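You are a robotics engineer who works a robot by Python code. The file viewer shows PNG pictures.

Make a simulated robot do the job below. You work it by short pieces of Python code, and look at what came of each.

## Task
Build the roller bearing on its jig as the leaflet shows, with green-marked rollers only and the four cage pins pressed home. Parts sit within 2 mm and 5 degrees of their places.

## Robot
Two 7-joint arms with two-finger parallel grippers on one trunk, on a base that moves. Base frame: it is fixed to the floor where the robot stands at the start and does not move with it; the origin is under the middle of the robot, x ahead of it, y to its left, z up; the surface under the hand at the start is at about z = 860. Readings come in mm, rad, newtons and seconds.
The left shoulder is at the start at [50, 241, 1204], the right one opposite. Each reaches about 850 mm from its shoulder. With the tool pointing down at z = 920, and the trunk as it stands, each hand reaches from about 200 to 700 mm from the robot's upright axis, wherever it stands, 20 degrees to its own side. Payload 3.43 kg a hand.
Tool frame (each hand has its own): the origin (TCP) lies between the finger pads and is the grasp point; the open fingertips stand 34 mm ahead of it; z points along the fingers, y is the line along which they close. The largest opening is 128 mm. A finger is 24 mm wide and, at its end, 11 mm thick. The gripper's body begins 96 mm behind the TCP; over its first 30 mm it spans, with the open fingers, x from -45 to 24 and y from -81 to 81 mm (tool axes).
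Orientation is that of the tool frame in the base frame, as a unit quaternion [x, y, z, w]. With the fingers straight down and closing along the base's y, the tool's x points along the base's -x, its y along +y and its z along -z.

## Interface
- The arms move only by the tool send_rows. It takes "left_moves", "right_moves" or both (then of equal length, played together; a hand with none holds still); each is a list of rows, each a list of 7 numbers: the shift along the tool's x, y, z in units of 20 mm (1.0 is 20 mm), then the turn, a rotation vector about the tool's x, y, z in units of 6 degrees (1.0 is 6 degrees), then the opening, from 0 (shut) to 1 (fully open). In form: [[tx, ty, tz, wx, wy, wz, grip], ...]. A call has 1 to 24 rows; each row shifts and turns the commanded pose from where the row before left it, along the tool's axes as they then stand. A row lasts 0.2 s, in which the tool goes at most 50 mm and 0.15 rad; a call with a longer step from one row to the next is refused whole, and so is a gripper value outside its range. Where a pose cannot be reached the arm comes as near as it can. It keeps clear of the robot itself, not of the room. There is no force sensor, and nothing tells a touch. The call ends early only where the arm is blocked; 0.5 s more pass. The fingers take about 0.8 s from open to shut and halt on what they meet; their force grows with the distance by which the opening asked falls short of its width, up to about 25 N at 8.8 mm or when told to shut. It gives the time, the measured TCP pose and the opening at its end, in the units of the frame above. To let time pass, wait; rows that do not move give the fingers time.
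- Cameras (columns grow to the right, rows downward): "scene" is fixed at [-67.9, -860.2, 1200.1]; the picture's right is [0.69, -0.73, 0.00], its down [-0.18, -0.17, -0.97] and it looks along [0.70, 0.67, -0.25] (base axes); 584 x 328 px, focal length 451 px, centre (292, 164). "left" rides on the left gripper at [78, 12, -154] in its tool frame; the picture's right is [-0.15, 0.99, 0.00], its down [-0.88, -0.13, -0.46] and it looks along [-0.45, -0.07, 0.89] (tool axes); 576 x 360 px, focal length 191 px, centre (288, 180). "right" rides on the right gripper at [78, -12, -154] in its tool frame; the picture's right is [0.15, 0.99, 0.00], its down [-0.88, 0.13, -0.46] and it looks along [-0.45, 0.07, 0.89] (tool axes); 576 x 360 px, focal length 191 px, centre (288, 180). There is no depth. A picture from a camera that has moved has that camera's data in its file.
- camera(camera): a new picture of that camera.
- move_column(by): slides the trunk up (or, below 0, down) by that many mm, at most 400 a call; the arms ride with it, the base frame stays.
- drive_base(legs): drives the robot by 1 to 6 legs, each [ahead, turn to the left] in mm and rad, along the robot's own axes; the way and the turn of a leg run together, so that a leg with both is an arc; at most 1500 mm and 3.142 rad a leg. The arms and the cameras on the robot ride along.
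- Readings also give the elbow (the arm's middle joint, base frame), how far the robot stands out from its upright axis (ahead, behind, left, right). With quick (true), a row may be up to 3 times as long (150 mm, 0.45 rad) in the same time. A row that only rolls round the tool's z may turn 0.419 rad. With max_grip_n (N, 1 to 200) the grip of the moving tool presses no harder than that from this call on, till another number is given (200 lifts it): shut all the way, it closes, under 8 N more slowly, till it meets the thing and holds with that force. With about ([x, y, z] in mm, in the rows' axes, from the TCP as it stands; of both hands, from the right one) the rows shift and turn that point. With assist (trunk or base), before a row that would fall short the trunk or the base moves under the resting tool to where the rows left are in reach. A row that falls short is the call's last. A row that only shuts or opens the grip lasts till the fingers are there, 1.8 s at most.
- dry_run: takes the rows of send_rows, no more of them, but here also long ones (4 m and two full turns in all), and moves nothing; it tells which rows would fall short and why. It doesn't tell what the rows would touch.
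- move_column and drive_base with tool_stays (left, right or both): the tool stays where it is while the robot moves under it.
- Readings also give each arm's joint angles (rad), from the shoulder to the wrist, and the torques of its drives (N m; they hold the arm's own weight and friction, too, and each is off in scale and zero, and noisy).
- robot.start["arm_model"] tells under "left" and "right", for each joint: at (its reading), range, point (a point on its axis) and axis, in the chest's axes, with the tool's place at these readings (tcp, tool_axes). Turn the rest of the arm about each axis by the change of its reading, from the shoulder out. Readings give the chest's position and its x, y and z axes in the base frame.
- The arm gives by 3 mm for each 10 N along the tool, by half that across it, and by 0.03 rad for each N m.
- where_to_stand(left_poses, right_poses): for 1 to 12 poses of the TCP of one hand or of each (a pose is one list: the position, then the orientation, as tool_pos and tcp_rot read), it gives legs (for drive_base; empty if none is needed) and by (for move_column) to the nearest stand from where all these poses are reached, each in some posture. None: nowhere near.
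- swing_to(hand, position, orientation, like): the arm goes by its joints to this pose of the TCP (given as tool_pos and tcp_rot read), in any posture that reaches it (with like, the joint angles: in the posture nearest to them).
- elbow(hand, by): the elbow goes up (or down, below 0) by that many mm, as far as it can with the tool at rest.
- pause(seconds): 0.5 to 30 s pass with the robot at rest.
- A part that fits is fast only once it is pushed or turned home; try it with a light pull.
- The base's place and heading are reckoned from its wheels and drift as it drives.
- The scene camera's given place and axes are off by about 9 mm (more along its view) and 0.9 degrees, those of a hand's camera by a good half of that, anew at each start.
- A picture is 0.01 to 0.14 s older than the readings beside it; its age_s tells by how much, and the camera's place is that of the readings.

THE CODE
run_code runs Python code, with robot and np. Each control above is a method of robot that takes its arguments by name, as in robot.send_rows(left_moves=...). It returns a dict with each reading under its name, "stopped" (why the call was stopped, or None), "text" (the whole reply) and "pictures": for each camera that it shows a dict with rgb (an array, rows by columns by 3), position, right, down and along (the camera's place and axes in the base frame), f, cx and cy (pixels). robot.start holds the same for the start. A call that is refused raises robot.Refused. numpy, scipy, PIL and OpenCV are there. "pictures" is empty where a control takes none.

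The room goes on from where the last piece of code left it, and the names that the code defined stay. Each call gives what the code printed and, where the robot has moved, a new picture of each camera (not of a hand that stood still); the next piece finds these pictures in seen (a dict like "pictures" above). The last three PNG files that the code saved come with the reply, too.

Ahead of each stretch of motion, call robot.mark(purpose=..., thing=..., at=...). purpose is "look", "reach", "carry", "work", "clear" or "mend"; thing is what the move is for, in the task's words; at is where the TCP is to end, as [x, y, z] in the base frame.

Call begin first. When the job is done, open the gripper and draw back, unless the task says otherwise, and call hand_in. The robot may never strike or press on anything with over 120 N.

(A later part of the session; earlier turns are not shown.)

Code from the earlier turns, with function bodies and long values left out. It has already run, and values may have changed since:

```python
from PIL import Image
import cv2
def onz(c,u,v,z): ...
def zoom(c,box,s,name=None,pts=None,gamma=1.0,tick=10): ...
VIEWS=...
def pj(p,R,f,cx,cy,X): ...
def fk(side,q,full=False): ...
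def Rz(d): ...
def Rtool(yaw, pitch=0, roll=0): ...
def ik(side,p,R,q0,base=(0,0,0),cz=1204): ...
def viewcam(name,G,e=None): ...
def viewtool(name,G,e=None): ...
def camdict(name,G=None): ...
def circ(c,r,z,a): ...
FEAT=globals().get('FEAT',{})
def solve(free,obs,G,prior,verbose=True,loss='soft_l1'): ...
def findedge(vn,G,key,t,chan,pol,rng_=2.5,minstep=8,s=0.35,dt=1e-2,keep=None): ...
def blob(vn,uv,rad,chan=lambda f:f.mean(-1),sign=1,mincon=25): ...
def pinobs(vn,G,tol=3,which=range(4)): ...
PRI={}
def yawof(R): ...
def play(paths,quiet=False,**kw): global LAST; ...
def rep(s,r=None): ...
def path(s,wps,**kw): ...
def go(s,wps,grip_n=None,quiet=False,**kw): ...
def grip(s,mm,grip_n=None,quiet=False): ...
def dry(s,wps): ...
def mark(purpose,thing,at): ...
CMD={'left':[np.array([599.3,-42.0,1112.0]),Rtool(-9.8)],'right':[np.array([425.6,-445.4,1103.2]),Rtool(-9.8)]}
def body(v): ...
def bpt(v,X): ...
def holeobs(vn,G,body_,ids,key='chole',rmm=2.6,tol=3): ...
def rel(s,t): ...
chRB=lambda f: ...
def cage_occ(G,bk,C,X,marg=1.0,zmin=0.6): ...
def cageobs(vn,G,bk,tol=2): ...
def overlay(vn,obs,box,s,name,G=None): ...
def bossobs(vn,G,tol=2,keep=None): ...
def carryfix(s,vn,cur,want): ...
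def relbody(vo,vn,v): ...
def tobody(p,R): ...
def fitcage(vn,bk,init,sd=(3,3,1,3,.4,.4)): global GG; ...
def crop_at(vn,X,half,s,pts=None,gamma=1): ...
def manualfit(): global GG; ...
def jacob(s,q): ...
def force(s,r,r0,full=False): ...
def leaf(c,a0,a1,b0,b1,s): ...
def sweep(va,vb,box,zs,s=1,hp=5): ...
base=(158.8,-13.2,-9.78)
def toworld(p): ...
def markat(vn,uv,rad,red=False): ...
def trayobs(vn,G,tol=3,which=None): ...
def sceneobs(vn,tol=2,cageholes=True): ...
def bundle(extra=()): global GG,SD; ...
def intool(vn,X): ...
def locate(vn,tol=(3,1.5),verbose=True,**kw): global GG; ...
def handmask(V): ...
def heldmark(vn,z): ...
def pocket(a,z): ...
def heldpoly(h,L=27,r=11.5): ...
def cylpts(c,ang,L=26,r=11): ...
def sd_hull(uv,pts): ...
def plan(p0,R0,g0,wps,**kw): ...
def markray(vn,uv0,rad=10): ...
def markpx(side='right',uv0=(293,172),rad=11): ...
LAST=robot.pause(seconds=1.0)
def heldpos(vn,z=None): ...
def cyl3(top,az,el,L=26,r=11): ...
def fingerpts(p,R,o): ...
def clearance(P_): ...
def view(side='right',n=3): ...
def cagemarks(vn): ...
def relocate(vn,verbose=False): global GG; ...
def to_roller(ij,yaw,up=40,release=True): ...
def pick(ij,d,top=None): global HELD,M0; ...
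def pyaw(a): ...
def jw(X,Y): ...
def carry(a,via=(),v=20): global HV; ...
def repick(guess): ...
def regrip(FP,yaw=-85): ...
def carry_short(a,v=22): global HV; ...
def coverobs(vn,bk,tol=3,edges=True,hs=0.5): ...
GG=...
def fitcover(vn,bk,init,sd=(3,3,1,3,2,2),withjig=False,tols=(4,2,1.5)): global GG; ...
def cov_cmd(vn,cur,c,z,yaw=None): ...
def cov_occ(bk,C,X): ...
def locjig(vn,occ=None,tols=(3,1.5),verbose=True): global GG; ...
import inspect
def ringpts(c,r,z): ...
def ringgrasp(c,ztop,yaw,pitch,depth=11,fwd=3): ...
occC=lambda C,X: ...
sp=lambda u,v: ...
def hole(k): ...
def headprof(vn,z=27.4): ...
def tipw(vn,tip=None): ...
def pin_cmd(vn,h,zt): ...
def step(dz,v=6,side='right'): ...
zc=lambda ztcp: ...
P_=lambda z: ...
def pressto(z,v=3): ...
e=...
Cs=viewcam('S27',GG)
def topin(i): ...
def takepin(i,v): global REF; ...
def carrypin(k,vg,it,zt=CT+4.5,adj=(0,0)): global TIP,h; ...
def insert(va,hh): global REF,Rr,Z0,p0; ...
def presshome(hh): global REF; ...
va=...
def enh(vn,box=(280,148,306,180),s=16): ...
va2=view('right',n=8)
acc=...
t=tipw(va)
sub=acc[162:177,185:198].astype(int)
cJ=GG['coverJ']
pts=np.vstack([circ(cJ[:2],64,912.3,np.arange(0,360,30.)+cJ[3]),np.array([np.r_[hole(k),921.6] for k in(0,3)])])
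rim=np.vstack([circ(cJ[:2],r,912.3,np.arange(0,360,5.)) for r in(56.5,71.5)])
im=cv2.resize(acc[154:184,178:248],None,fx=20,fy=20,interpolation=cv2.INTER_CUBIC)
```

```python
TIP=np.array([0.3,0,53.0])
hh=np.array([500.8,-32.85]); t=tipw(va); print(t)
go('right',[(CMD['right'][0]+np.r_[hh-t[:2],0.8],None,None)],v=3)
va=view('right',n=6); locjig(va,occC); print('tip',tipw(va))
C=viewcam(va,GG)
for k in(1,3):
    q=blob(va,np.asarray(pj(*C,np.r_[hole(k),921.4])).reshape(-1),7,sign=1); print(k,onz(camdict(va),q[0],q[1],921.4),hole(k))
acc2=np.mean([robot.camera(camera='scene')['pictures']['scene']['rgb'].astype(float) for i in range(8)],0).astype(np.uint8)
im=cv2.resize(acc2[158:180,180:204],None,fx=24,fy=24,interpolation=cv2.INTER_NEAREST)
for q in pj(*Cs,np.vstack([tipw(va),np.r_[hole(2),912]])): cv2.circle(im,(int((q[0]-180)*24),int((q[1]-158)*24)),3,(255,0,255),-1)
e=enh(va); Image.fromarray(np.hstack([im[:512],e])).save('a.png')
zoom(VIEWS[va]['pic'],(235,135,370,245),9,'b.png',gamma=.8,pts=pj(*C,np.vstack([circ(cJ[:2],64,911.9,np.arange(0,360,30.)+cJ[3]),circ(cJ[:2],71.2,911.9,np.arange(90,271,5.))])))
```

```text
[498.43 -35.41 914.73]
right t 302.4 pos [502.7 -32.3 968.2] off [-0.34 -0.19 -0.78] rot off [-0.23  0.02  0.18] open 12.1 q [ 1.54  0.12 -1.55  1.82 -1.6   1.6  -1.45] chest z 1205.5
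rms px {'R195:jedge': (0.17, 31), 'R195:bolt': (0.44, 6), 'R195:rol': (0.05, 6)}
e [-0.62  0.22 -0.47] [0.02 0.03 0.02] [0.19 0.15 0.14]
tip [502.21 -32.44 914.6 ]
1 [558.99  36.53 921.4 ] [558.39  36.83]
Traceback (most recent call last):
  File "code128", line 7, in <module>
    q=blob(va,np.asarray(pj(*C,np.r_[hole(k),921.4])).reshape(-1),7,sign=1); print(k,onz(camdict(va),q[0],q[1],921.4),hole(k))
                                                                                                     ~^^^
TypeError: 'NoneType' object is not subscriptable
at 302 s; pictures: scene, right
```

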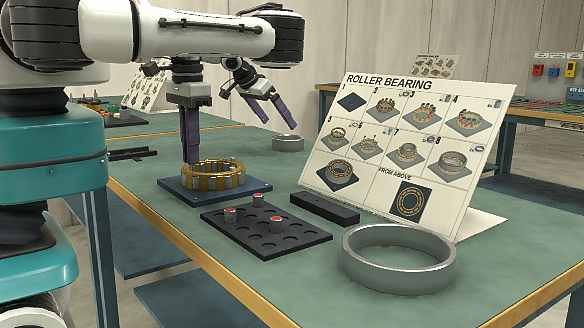

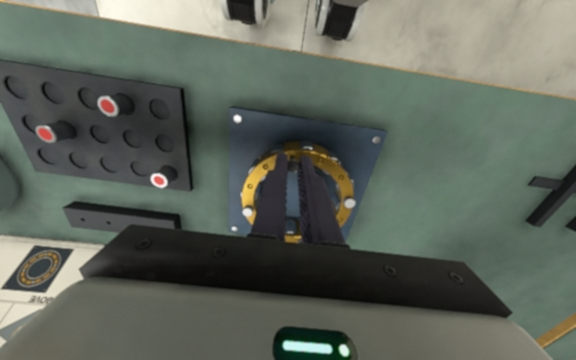

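```python
acc2=np.mean([robot.camera(camera='scene')['pictures']['scene']['rgb'].astype(float) for i in range(8)],0).astype(np.uint8)
ims=[]
for A_,tt in((acc,t),(acc2,tipw(va))):
    im=cv2.resize(A_[158:180,182:200],None,fx=24,fy=24,interpolation=cv2.INTER_NEAREST)
    for q in pj(*Cs,np.vstack([tt,np.r_[hole(2),912]])): cv2.circle(im,(int((q[0]-182)*24),int((q[1]-158)*24)),3,(255,0,255),-1)
    ims.append(im[:512])
e=enh(va); Image.fromarray(np.hstack(ims+[e])).save('a.png')
zoom(VIEWS[va]['pic'],(235,135,370,245),9,'b.png',gamma=.8,pts=pj(*C,np.vstack([circ(cJ[:2],64,911.9,np.arange(0,360,30.)+cJ[3]),circ(cJ[:2],71.2,911.9,np.arange(90,271,5.)),np.r_[hole(1),921.4],np.r_[hole(3),921.4]])))
```

```text
at 302 s; pictures: a.png, b.png
```

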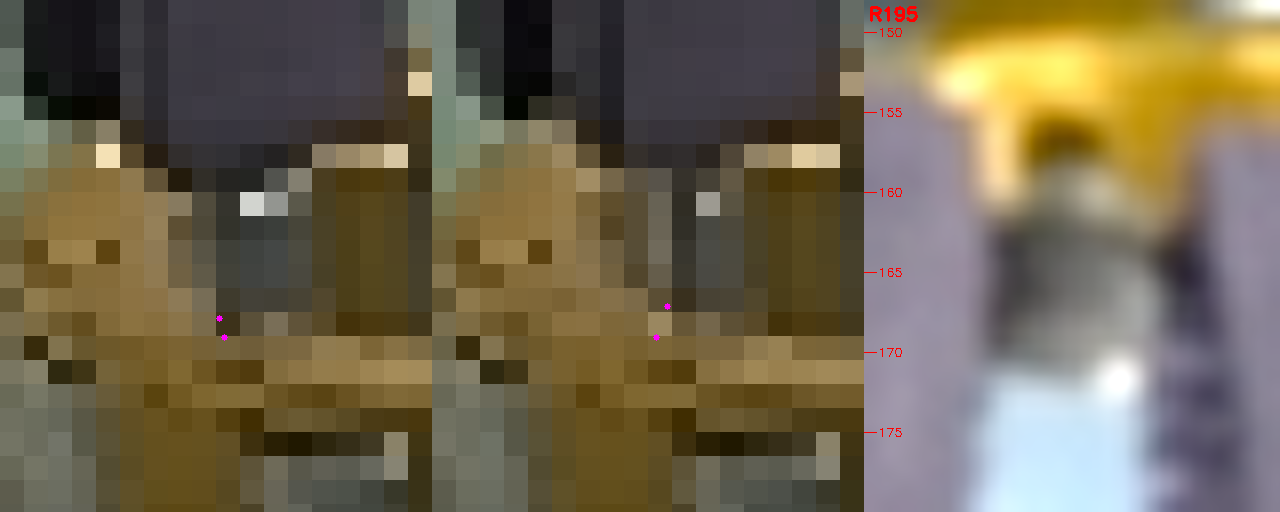

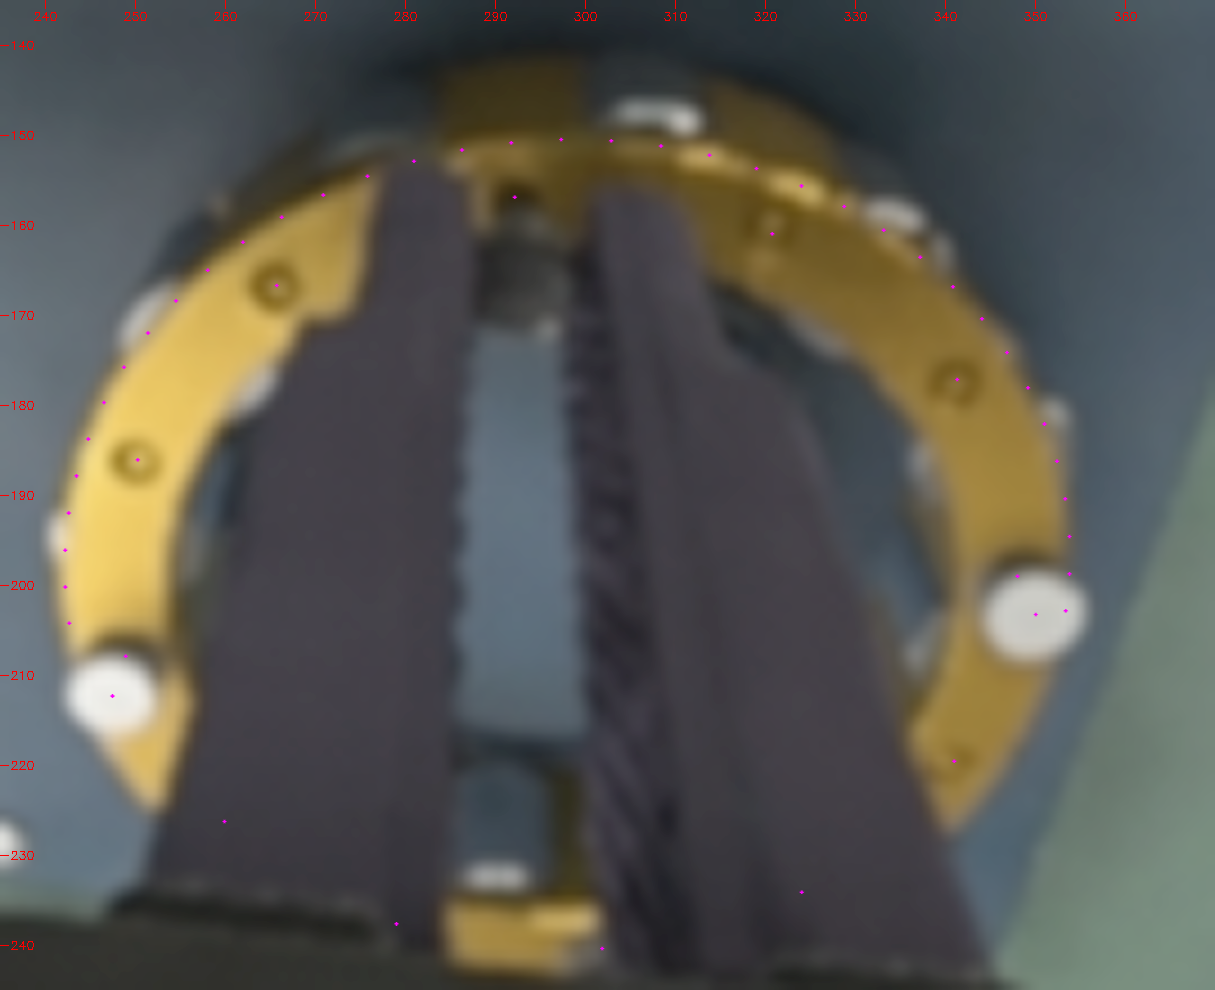

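```python
REF=LAST; t=tipw(va); Rr=CMD['right'][1]
p0=CMD['right'][0].copy()+[-0.7,-0.7,0]; Z0=t[2]
T=lambda z:p0+[0,0,z-Z0]
play({'right':[(T(Z0-.5),Rr,8/128),(T(912.7),Rr,8/128),(T(910.5),Rr,8/128),(T(908.5),Rr,8/128)]})
vb=view('right'); locjig(vb,occC,verbose=False); print('tip',tipw(vb),'F',np.round(force('right',LAST,REF)[:3],1))
Image.fromarray(np.hstack([enh(va),enh(vb)])).save('a.png')
```

```text
right t 303.5 pos [500.2 -32.3 961.5] off [-2.14  0.51 -1.39] rot off [-0.23  0.02  0.18] open 12.1 q [ 1.53  0.12 -1.56  1.83 -1.61  1.59 -1.44] chest z 1205.4
tip [501.17 -32.7  909.39] F [-0.5  0.2  1.5]
at 304 s; pictures: scene, right, a.png
```

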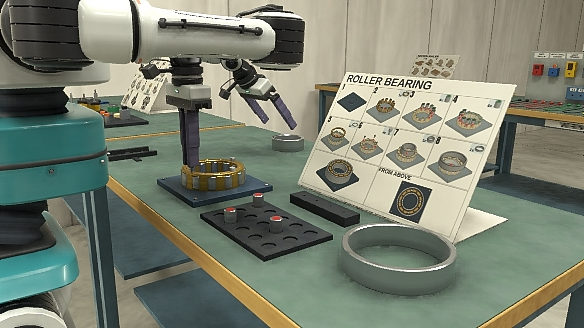

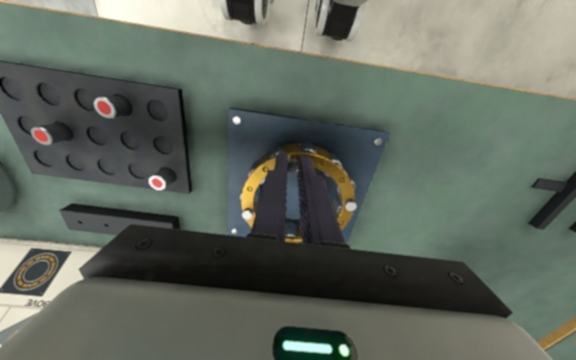

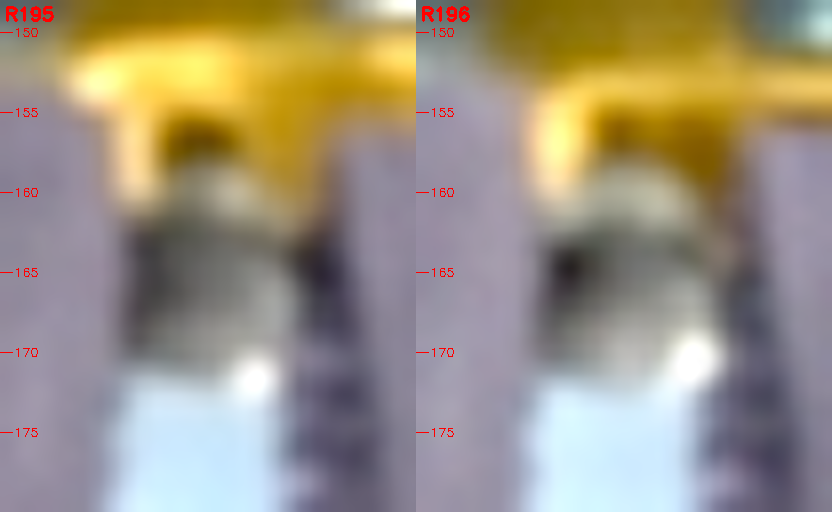

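```python
p0=p0+[-0.2,-0.1,0]
play({'right':[(T(906),Rr,8/128),(T(903.2),Rr,8/128),(T(900.5),Rr,8/128)]})
vb2=view('right'); locjig(vb2,occC,verbose=False); print('tip',tipw(vb2),'F',np.round(force('right',LAST,REF)[:3],1))
Image.fromarray(np.hstack([enh(vb),enh(vb2)])).save('a.png')
```

```text
right t 304.4 pos [501.  -32.6 956.7] off [-1.14  0.31  1.81] rot off [-0.12 -0.1   0.3 ] open 12.1 q [ 1.52  0.13 -1.57  1.83 -1.62  1.58 -1.45] chest z 1204.8
tip [501.25 -32.7  904.25] F [-0.8  1.7  4.2]
at 304 s; pictures: scene, right, a.png
```

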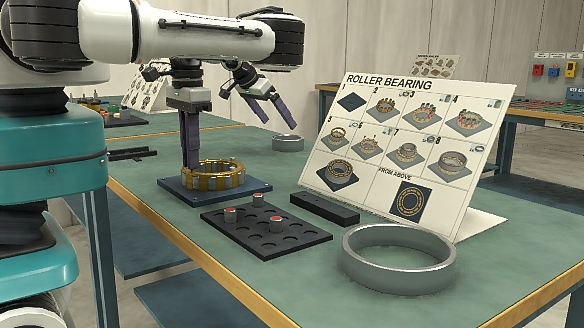

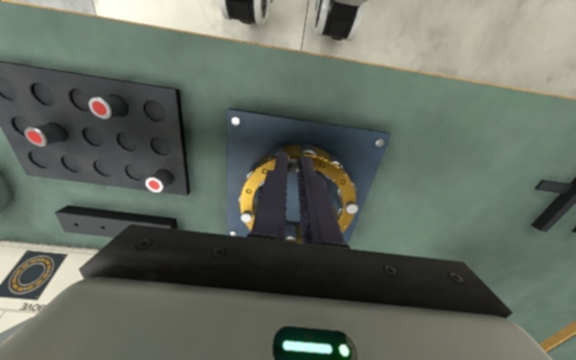

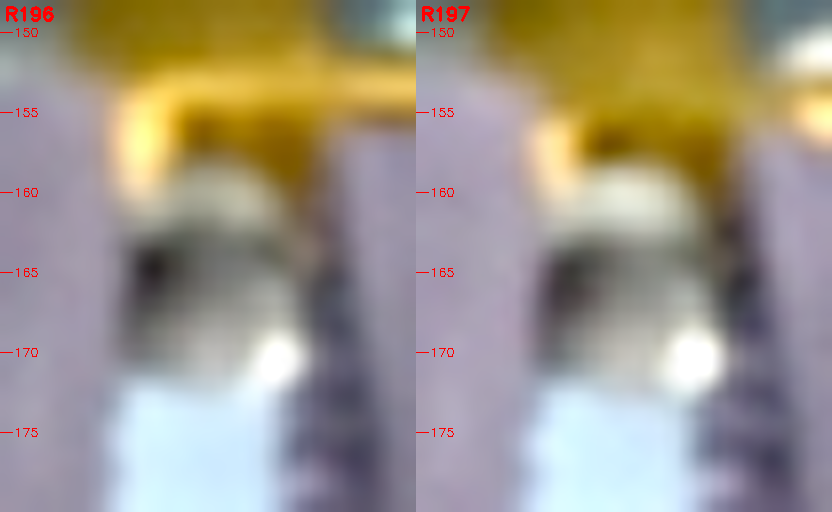

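```python
vn=presshome((500.9,-32.8))
```

```text
tip [501.39 -32.4  899.29] F [-2.1  0.3  9.2]
true [501.17 -32.52 955.7 ] tip face z 921.7 read [502.0, -32.8, 955.7] F [-2.6 -5.9 31.8] None
at 310 s; pictures: scene, right, a.png
```

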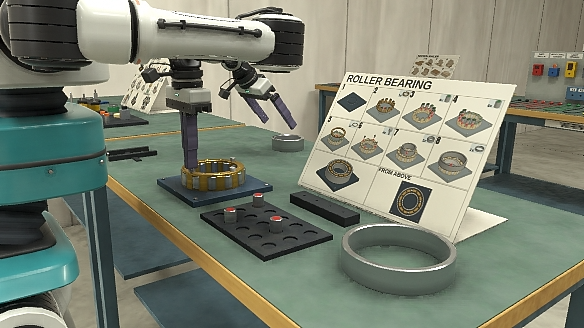

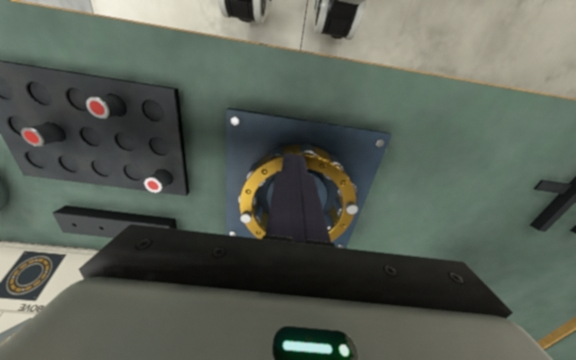

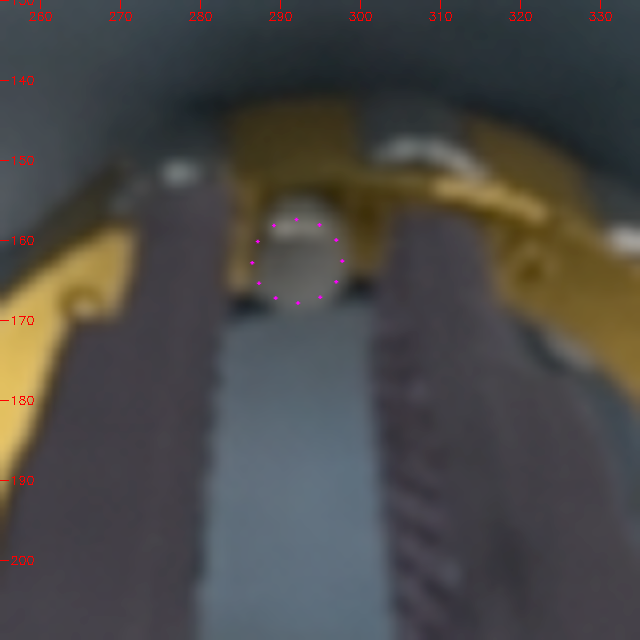

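```python
print(LAST['text'][:3000])
ims=[VIEWS[v]['pic']['rgb'] for v in('L0','R0','L1','R1')]
Image.fromarray(np.vstack([np.hstack(ims[:2]),np.hstack(ims[2:])])).save('a.png')
zoom(acc2,(0,60,200,328),4,'b.png',tick=20,gamma=.7)
zoom(VIEWS['S0']['pic'],(0,60,260,328),4,'c.png',tick=20,gamma=.7)
```

```text
clock: 309.6
left_tool_pos: [932.3, 143.5, 972.0]
left_tcp_rot: [0.049, 0.938, -0.021, 0.342]
left_opening: 128.3
left_joint angles: [1.6, 0.597, -1.826, 1.105, 1.222, -0.812, 0.792]
left_joint torques: [17.68, -0.17, 5.01, -0.75, -0.34, 0.47, 0.0]
left_elbow: [540.4, 326.7, 1212.2]
right_tool_pos: [502.0, -32.8, 955.7]
right_tcp_rot: [0.081, 0.997, 0.0, 0.005]
right_opening: 0.2
right_joint angles: [1.518, 0.127, -1.569, 1.829, -1.628, 1.578, -1.449]
right_joint torques: [2.87, -1.09, -3.72, -0.84, -0.9, -1.88, -0.02]
right_elbow: [468.6, -331.1, 1191.4]
right joints allow a turn about the tool's z of: [4.538, -1.571]
trunk travel left (down, up): [-375.0, 26.0]
robot x, y, heading: [160.8, -13.2, -0.17]
stands out: [771.0, 280.0, 466.0, 311.0]
chest position: [156.1, -13.5, 1207.0]
chest axes: [[0.9853, -0.1709, 0.0021], [0.1709, 0.9853, 0.0007], [-0.0022, -0.0004, 1.0]]
at 310 s; pictures: a.png, b.png, c.png
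```

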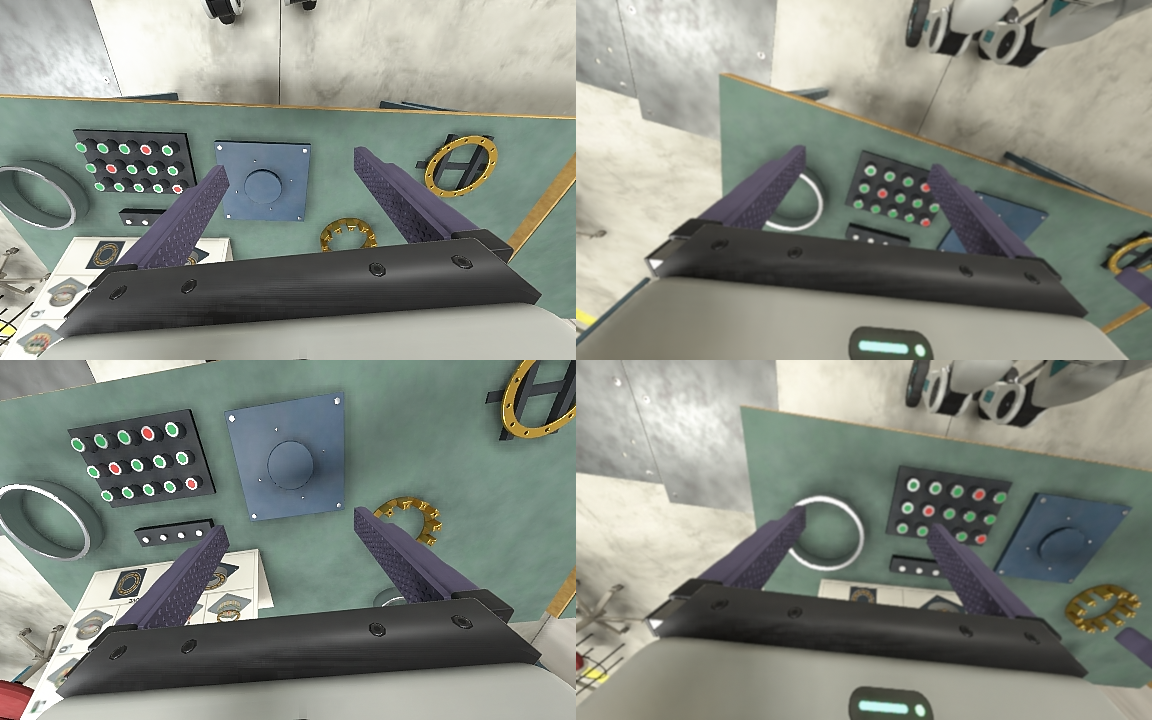

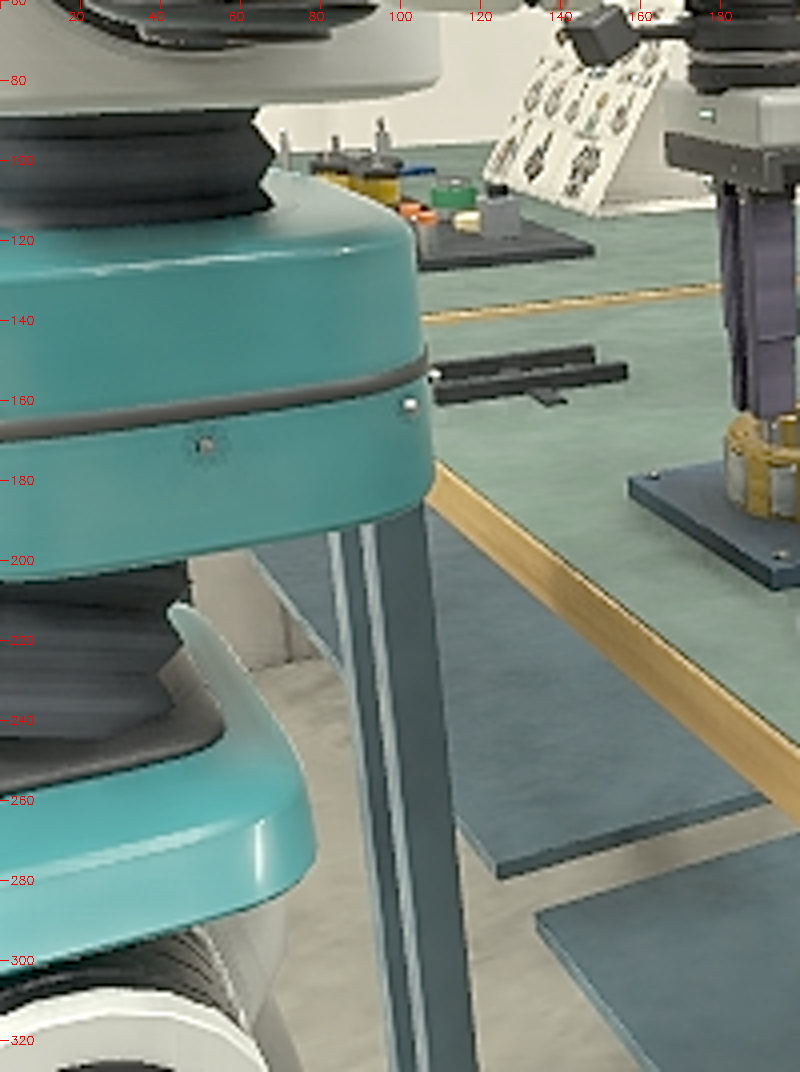

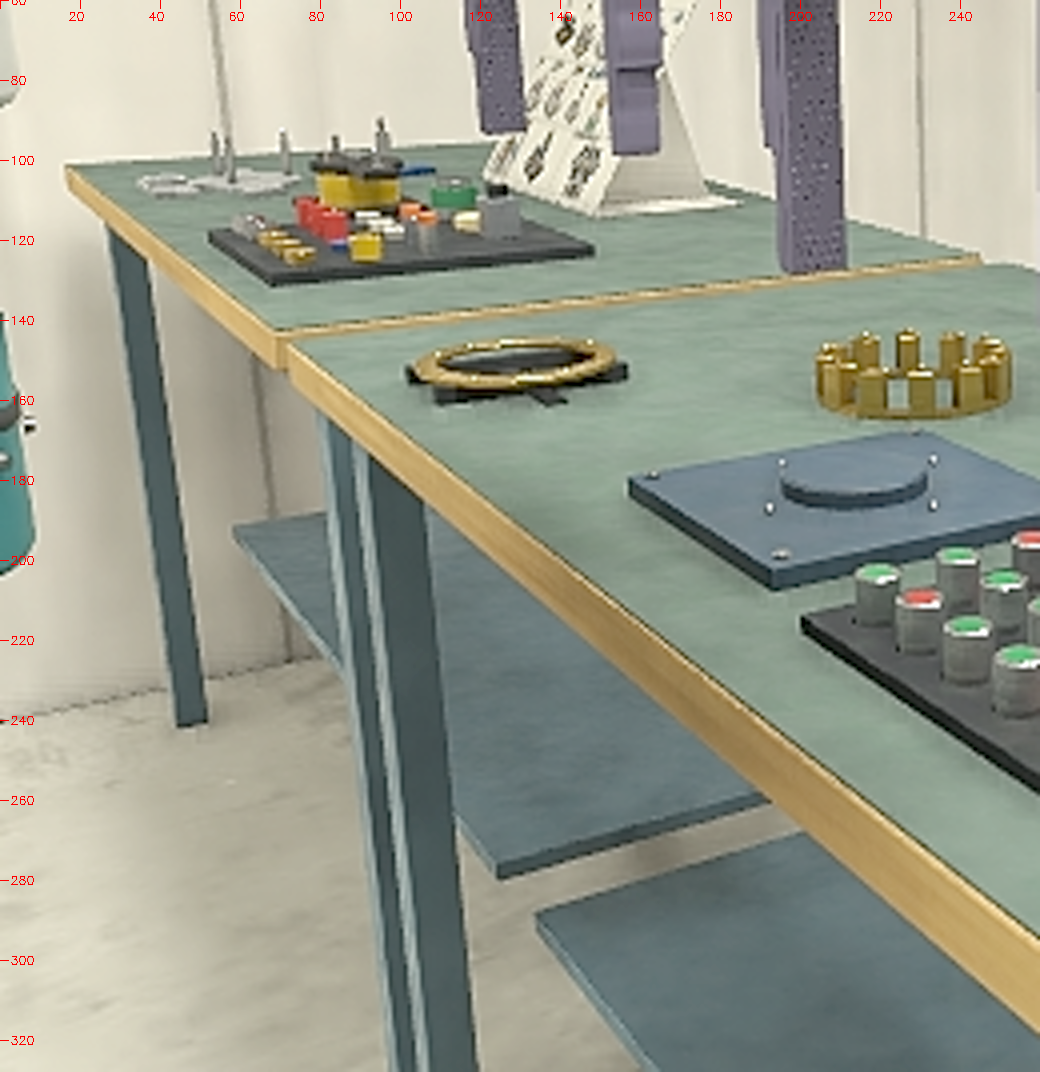

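```python
am=robot.start['arm_model']
for s in('left','right'): print(s,np.round(am[s]['range'],2).tolist(),np.round(am[s]['point']).tolist(),am[s]['tcp'])
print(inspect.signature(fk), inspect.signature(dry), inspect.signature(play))
p,R=viewtool(vn,GG)
def boxedges(x0,x1,y0,y1,z0,z1):
    c=np.array([[x,y,z] for x in(x0,x1) for y in(y0,y1) for z in(z0,z1)],float)
    return [(c[i],c[j]) for i in range(8) for j in range(i) if (np.abs(c[i]-c[j])>0).sum()==1]
acc3=np.mean([robot.camera(camera='scene')['pictures']['scene']['rgb'].astype(float) for i in range(4)],0).astype(np.uint8)
box=(135,20,245,150);S=8
im=zoom(acc3,box,S,gamma=.7)
for a,b in boxedges(-45,24,-81,81,-126,-96):
    u=pj(*Cs,np.array([p+R@a,p+R@b])); u=((u-box[:2])*S).astype(int); cv2.line(im,tuple(u[0].tolist()),tuple(u[1].tolist()),(255,0,255),1,cv2.LINE_AA)
for z in range(-300,-90,20):
    u=((np.asarray(pj(*Cs,p+R@np.array([0,0,z]))).reshape(-1)-box[:2])*S).astype(int); cv2.circle(im,tuple(u.tolist()),2,(0,255,255),-1); cv2.putText(im,str(z),(int(u[0])+4,int(u[1])),0,.4,(0,255,255),1)
Image.fromarray(im).save('a.png')
zoom(VIEWS['L158']['pic'],(0,0,288,360),3,'b.png',tick=20)
cL=camdict('L158')
for z in(850,900,950,1000): print(z,[np.round((onz(cL,u,v,z)[:2]-np.array(base[:2]))@Rz(base[2])[:2,:2]) for u,v in((20,40),(60,60),(100,150),(128,230),(120,255))])
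```

```text
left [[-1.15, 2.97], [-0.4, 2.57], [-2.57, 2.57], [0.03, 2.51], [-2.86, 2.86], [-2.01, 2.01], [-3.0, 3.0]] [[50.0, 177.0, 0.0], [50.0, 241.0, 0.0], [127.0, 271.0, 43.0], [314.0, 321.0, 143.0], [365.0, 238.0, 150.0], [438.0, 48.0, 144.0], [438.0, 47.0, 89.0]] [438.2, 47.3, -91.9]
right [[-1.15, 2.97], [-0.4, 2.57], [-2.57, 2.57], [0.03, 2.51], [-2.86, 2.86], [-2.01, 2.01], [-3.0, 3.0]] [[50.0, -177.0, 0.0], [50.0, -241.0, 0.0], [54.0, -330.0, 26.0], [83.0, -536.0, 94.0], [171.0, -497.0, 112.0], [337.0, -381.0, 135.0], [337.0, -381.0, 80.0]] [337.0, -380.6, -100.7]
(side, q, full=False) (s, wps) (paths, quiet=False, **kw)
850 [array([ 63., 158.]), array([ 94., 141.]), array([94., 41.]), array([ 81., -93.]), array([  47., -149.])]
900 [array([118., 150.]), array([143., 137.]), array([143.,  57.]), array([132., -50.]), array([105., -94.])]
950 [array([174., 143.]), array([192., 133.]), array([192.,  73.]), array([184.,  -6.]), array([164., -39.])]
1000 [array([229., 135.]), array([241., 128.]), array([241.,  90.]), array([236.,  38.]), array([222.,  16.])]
at 310 s; pictures: a.png, b.png
```

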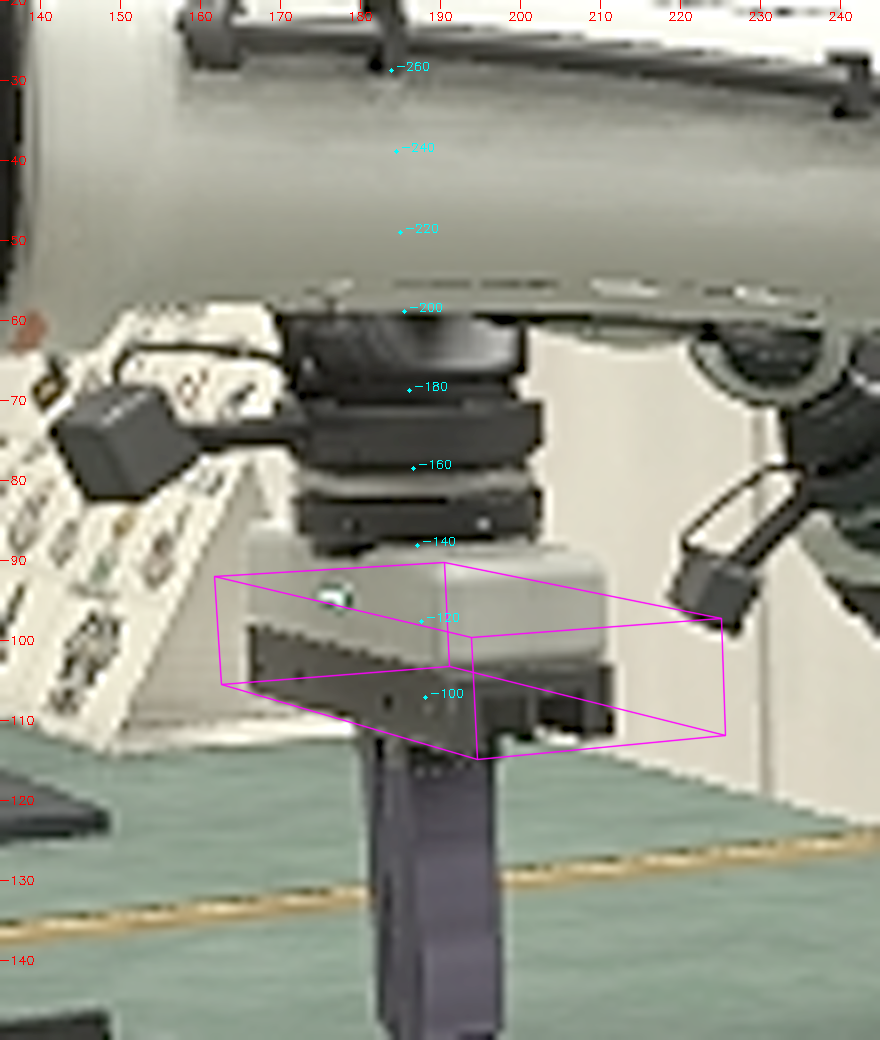

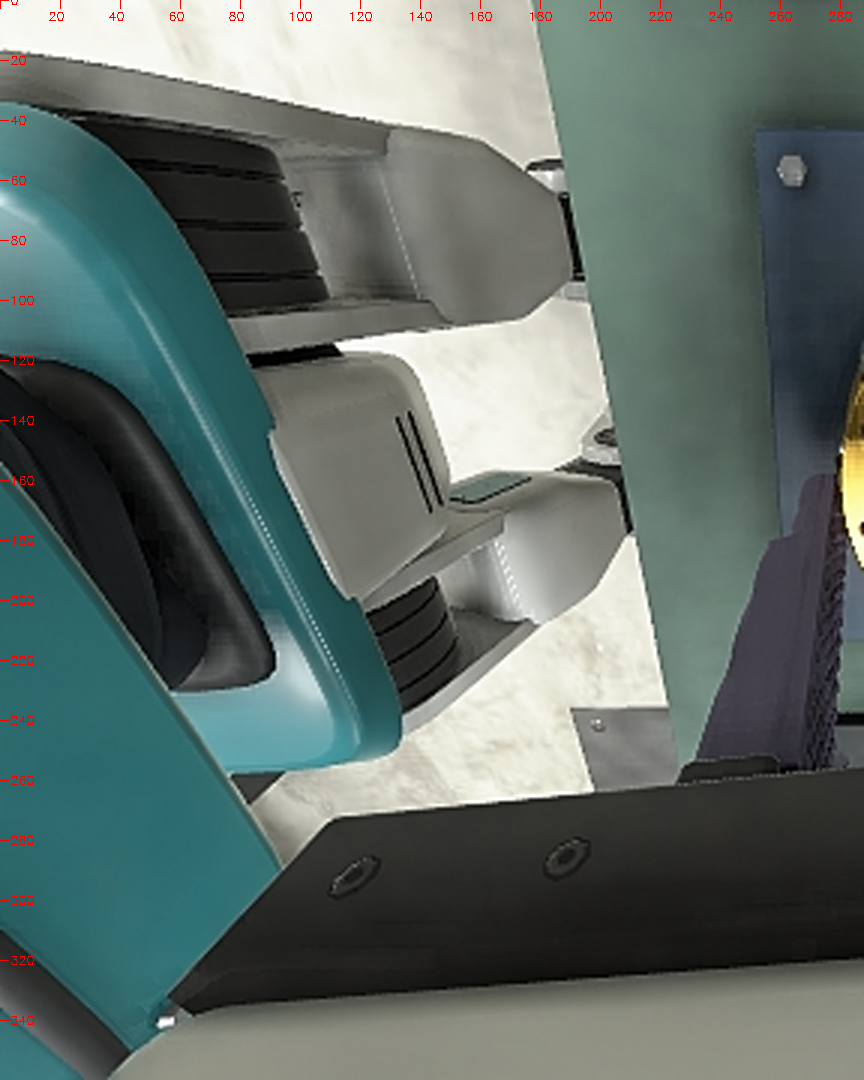

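```python
from scipy.spatial.transform import Rotation as Rot
def wallgrasp(c,ztop,yaw,pitch,side,depth=9,rm=79.7):
    """TCP for pinching the wall on the given side (+1 left, -1 right); lower tip corner 'depth' under the top"""
    R=Rtool(yaw,pitch); lat=Rz(yaw)@np.array([0,side,0.]); hd=Rz(yaw)@np.array([1,0,0.])
    g=np.r_[c[0],c[1],ztop-depth]+lat*rm
    if abs(pitch)<3: return g-R@np.array([0,0,34.]),R
    cn=min([R@np.array([sx*12,0,34.]) for sx in(1,-1)],key=lambda v:v[2]); a=np.radians(abs(pitch))
    lo,hi=-depth*np.tan(a),min(depth/np.tan(a),24*np.cos(a))     # patch along the rim, from the corner
    return g-cn-hd*np.sign(pitch)*(lo+hi)/4,R
def equiv(p,R,psi):
    Q=Rz(base[2]-psi); b=np.r_[base[:2],0]; return b+Q@(p-b),Q@R
def mkrows(s,poses,g):
    p,R=CMD[s]; rows=[]
    for pn,Rn in poses:
        rows.append(list((pn-p)@R/20)+list(np.degrees(Rot.from_matrix(R.T@Rn).as_rotvec())/6)+[g]); p,R=pn,Rn
    return [[float(x) for x in r] for r in rows]
OC=np.array([521.6,-539.6]); JC=np.array([564.6,-27.2])
qL=np.array(LAST['left_joint angles']); qR=np.array(LAST['right_joint angles'])
for psi,pl,pr,y1,y2 in[(-30,40,0,-55,-58),(-35,30,0,-55,-58),(-35,35,0,-50,-55),(-40,25,0,-50,-55),(-35,30,15,-55,-55)]:
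    L=[];Rr_=[]
    for c_,zt,y in[(OC,960,y1),(OC,898.2,y1),(OC,950,y1),((OC+JC)/2,960,(y1+y2)/2),(JC,965,y2),(JC,922,y2)]:
        L.append(equiv(*wallgrasp(c_,zt,y,pl,1),psi)); Rr_.append(equiv(*wallgrasp(c_,zt,y,pr,-1),psi))
    # right hand goes first so that the arms do not cross on the way
    r=robot.dry_run(left_moves=mkrows('left',[tuple(CMD['left']),(np.array([620,60,1000.]),L[0][1])]+L,.1),right_moves=mkrows('right',[(np.array([540,-300,1000.]),CMD['right'][1]),Rr_[0]]+Rr_,.1))
    print((psi,pl,pr,y1,y2),r['text'][:600])
    for i in(1,5): print('   L',*ik('left',*L[i],qL,base),'  R',*ik('right',*Rr_[i],qR,base))
```

```text
(-30, 40, 0, -55, -58) left hand would fall short: row 7 (row 7: joint 4 at its end (1 is at the shoulder); short by 33.0 mm and 0.0 rad; another posture of the arm reaches the last pose; with assist the robot looks for a place from which the rows are in reach)
   L [ 1.49 -0.29 -1.85  0.92  1.05 -0.88  1.07] 0.0006048195035653605   R [ 1.48  0.86 -1.56  1.32 -1.61  1.49 -2.24] 0.0007368969620953747
   L [ 1.68  1.63 -2.03  2.46  0.95 -0.73  0.55] 4.091570811899899   R [ 1.5  -0.14 -1.57  1.61 -1.65  1.58 -0.91] 0.0003541577719574043
(-35, 30, 0, -55, -58) every row is in reach
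   L [ 1.51 -0.26 -1.79  0.8   1.28 -1.01  0.85] 0.0009765448089099187   R [ 1.48  0.69 -1.56  1.2  -1.62  1.5  -2.29] 0.000894241392071353
   L [ 1.63  1.66 -1.86  2.46  1.16 -0.96  0.5 ] 4.343849501470915   R [ 1.5  -0.23 -1.58  1.53 -1.64  1.58 -0.98] 0.0003659065072359803
(-35, 35, 0, -50, -55) left hand would fall short: row 7, 8 (row 7: joint 4 at its end (1 is at the shoulder); short by 92.0 mm and 0.017 rad; the last pose is in reach with the trunk moved by -200.0 mm; with assist the robot looks for a place from which the rows are in reach)
   L [ 1.53 -0.22 -1.84  0.96  1.12 -1.01  1.14] 0.0005759791410008869   R [ 1.48  0.68 -1.56  1.15 -1.62  1.5  -2.4 ] 0.0010309753355213277
   L [ 2.03  1.77 -2.27  2.46  1.12 -0.93  0.44] 16.55947149387812   R [ 1.5  -0.23 -1.58  1.52 -1.64  1.58 -1.04] 0.00034750484812851685
(-40, 25, 0, -50, -55) left hand would fall short: row 7, 8 (row 7: joint 4 at its end (1 is at the shoulder); short by 51.0 mm and 0.0 rad; the last pose is in reach with the trunk moved by -100.0 mm; with assist the robot looks for a place from which the rows are in reach)
right hand would fall short: row 7, 8 (row 7: the arm would meet the robot's body; short by 7.0 mm and 0.0 rad; no clear posture reaches the last pose from here; it does with the tool turned by [0.105, 0.244, 0.0] rad about the base axes; with assist the robot looks for a place from which the rows are in reach)
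   L [ 1.54 -0.18 -1.79  0.84  1.33 -1.12  0.95] 0.0008359624667929436   R [ 1.49  0.51 -1.56  1.   -1.62  1.5  -2.47] 0.0013832230380343455
   L [ 0.26  1.9  -0.6   2.46  1.29 -0.76  0.63] 12.385697585961355   R [ 1.5  -0.32 -1.58  1.45 -1.64  1.58 -1.11] 0.00041751450176463783
(-35, 30, 15, -55, -55) left hand would fall short: row 7 (row 7: joint 4 at its end (1 is at the shoulder); short by 34.0 mm and 0.0 rad; another posture of the arm reaches the last pose; with assist the robot looks for a place from which the rows are in reach)
right hand would fall short: row 7, 8 (row 7: the arm would meet the robot's body; short by 11.0 mm and 0.0 rad; no clear posture reaches the last pose from here; it does with the base -100.0 mm ahead and 0.0 to the left; it does with the tool turned by [0.122, 0.227, 0.0] rad about the base axes; with assist the robot looks for a place from which the rows ar
   L [ 1.51 -0.26 -1.79  0.8   1.28 -1.01  0.85] 0.0009765448089099187   R [ 1.52  0.83 -1.65  1.54 -1.84  1.33 -2.04] 0.0005262023205347322
   L [ 1.93  1.67 -2.14  2.46  1.15 -1.01  0.54] 9.659933527210859   R [ 1.56 -0.34 -1.65  1.58 -1.79  1.67 -0.88] 0.00046222463346395724
at 310 s; pictures: scene
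```

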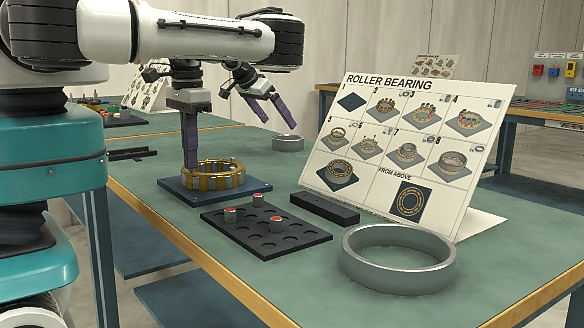

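```python
for psi in(-30,-34,-38,-42,-46):
    for pl in(10,20,30,40):
        a,ea=ik('left',*equiv(*wallgrasp(OC,898.2,-48,pl,1),psi),qL,base)
        b,eb=ik('left',*equiv(*wallgrasp(JC,960,-60,pl,1),psi),qL,base)
        c_,ec=ik('right',*equiv(*wallgrasp(OC,898.2,-48,0,-1),psi),qR,base)
        print(psi,pl,'pick q2,q4',a[[1,3]],round(ea,1),'place',b[[1,3]],round(eb,1),'R pick q4',c_[3].round(2))
for pl in(15,20,25):
  for y in(-40,-50):
    print('home stand',pl,y,*ik('left',*wallgrasp(JC,940,y,pl,1),qL,base),*ik('right',*wallgrasp(JC,940,y,10,-1),qR,base))
```

```text
-30 10 pick q2,q4 [-0.35  0.63] 53.0 place [1.18 2.19] 0.0 R pick q4 1.26
-30 20 pick q2,q4 [-0.35  0.69] 29.8 place [1.34 2.32] 0.0 R pick q4 1.26
-30 30 pick q2,q4 [-0.35  0.77] 9.8 place [1.51 2.42] 0.0 R pick q4 1.26
-30 40 pick q2,q4 [-0.33  0.93] 0.0 place [1.65 2.46] 6.1 R pick q4 1.26
-34 10 pick q2,q4 [-0.35  0.53] 37.5 place [1.3  2.25] 0.0 R pick q4 1.16
-34 20 pick q2,q4 [-0.35  0.61] 13.8 place [1.47 2.37] 0.0 R pick q4 1.16
-34 30 pick q2,q4 [-0.31  0.79] 0.0 place [1.64 2.46] 1.9 R pick q4 1.16
-34 40 pick q2,q4 [-0.22  1.04] 0.0 place [1.9  2.46] 14.7 R pick q4 1.16
-38 10 pick q2,q4 [-0.35  0.43] 22.9 place [1.43 2.3 ] 0.0 R pick q4 1.04
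-38 20 pick q2,q4 [-0.34  0.55] 0.0 place [1.6  2.43] 0.0 R pick q4 1.04
-38 30 pick q2,q4 [-0.19  0.93] 0.0 place [1.84 2.46] 10.6 R pick q4 1.04
-38 40 pick q2,q4 [-0.12  1.15] 0.0 place [2.11 2.46] 22.1 R pick q4 1.04
-42 10 pick q2,q4 [-0.35  0.33] 9.2 place [1.56 2.36] 0.0 R pick q4 0.91
-42 20 pick q2,q4 [-0.18  0.75] 0.0 place [1.73 2.46] 2.0 R pick q4 0.91
-42 30 pick q2,q4 [-0.08  1.05] 0.0 place [2.36 2.46] 18.2 R pick q4 0.91
-42 40 pick q2,q4 [-0.01  1.25] 0.0 place [2.25 2.46] 28.1 R pick q4 0.91
-46 10 pick q2,q4 [-0.26  0.4 ] 0.0 place [1.69 2.41] 0.0 R pick q4 0.75
-46 20 pick q2,q4 [-0.05  0.91] 0.0 place [1.94 2.46] 9.8 R pick q4 0.75
-46 30 pick q2,q4 [0.03 1.17] 0.0 place [2.34 2.46] 24.6 R pick q4 0.75
-46 40 pick q2,q4 [0.09 1.34] 0.0 place [2.26 2.46] 32.6 R pick q4 0.75
home stand 15 -40 [ 1.79  0.73 -1.86  2.06  1.46 -1.19  0.83] 0.0004597998520482565 [ 1.57  0.23 -1.59  1.97 -1.71  1.67 -0.88] 0.00042308746157423017
home stand 15 -50 [ 1.77  0.72 -1.84  1.99  1.51 -1.17  0.59] 0.0003645830438820737 [ 1.57  0.18 -1.59  1.95 -1.69  1.69 -0.68] 0.0005369421115047567
home stand 20 -40 [ 1.78  0.79 -1.86  2.14  1.35 -1.14  0.89] 0.0005645065937950795 [ 1.57  0.23 -1.59  1.97 -1.71  1.67 -0.88] 0.00042308746157423017
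home stand 20 -50 [ 1.77  0.78 -1.85  2.07  1.42 -1.09  0.63] 0.0004154900189562067 [ 1.57  0.18 -1.59  1.95 -1.69  1.69 -0.68] 0.0005369421115047567
home stand 25 -40 [ 1.76  0.85 -1.86  2.22  1.22 -1.1   0.94] 0.0006909652072977928 [ 1.57  0.23 -1.59  1.97 -1.71  1.67 -0.88] 0.00042308746157423017
home stand 25 -50 [ 1.75  0.85 -1.86  2.14  1.32 -1.02  0.67] 0.00048680400192299054 [ 1.57  0.18 -1.59  1.95 -1.69  1.69 -0.68] 0.0005369421115047567
at 310 s; pictures: none, as the robot has not moved
```

```python
p=CMD['right'][0].copy(); W=np.array([540,-235,985.])
mark('clear','cage pin',list(W))
go('right',[(np.r_[p[:2],964],None,0),(np.r_[p[0]+4,p[1]-20,978],None,4),(W,Rtool(-12),24)],v=34)
vW=view('right',n=5); locjig(vW,occC)
C=viewcam(vW,GG)
zoom(VIEWS[vW]['pic'],(360,70,560,260),6,'a.png',gamma=.8,pts=pj(*C,np.array([np.r_[hole(k),921.5] for k in range(4)])))
# inner ring from the left camera
vI=view('left',n=4)
GG['inner0']=np.array([986.5,138,860.2,0,0,0.]); GG['innerdim']=np.array([43.0,52.0,38.0])
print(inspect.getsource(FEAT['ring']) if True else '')
```

```text
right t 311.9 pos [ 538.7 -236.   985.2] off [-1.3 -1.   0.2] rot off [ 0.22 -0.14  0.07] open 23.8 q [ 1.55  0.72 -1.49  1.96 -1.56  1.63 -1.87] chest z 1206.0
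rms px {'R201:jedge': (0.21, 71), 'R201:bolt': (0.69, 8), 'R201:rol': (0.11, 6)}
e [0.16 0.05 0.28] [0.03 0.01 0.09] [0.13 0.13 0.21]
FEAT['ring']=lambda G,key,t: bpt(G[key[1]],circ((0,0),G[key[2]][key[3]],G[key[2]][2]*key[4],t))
at 312 s; pictures: scene, right, a.png
```

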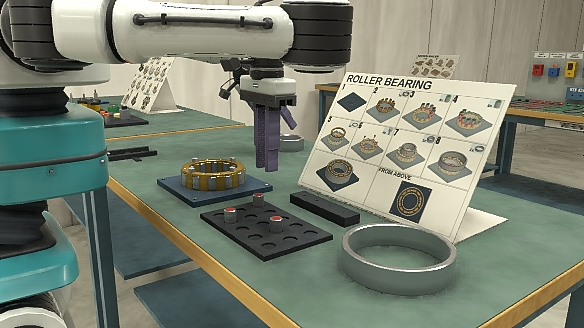

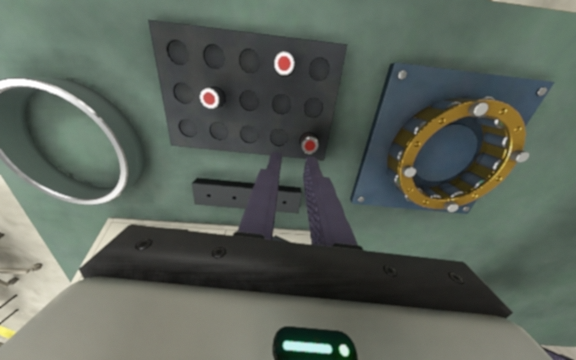

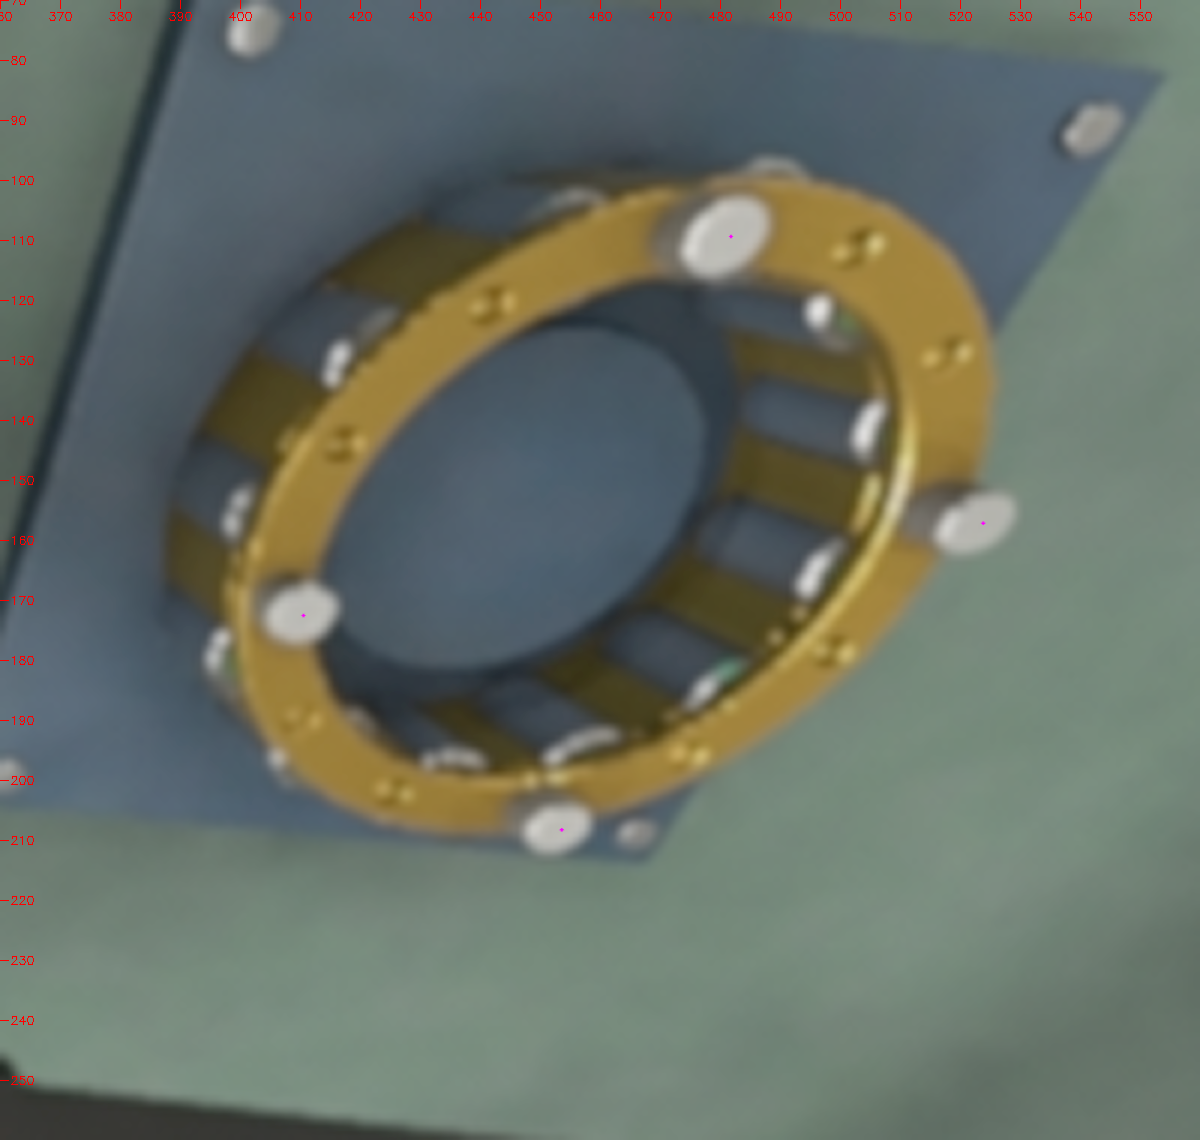

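```python
chN=lambda f:(f[...,0]+f[...,2])/2-f[...,1]+0*f[...,0]
chL=lambda f:f.mean(-1)
def ringobs(vn,bk,dk,tol,bottom=True,keep=None,minN=4):
    C=viewcam(vn,GG); t=np.arange(0,360,5.); p,R=body(GG[bk]); c=(C[0]-p)@R; rad=circ((0,0),1,0,t); o=[]
    for io in(0,1):
        o+=findedge(vn,GG,('ring',bk,dk,io,1),t,chN,-1 if io else 1,tol,minN,keep=keep)
    if bottom:
        face=((c[None,:2]-rad[:,:2]*GG[dk][1])*rad[:,:2]).sum(1)/np.linalg.norm(c[:2])
        o+=findedge(vn,GG,('ring',bk,dk,1,0),t[face>.15],chL,1,tol,5,keep=keep)
    return o
GG['inner0']=np.array([986.5,138,861.0,0,0,0.]); GG['innerdim']=np.array([42.5,52.3,36.5])
PRI['inner0']=(GG['inner0'].copy(),np.array([5,5,1.,1e-3,.3,.3])); PRI['innerdim']=(GG['innerdim'].copy(),np.array([1,1,1.]))
for tol in(3,2,1.5):
    ob=ringobs(vI,'inner0','innerdim',tol); GG,SD=solve(['inner0','innerdim'],ob,GG,PRI)
print(GG['inner0'],SD['inner0'],GG['innerdim'],SD['innerdim'])
overlay(vI,ob,(235,80,345,175),11,'a.png')
```

```text
rms px {'L202:ring': (0.73, 137)}
rms px {'L202:ring': (0.27, 134)}
rms px {'L202:ring': (0.17, 132)}
[988.06 136.91 860.93   0.    -0.05  -0.26] [1.08 0.2  0.89 0.   0.12 0.12] [42.31 52.45 35.75] [0.26 0.3  0.24]
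at 312 s; pictures: a.png
```

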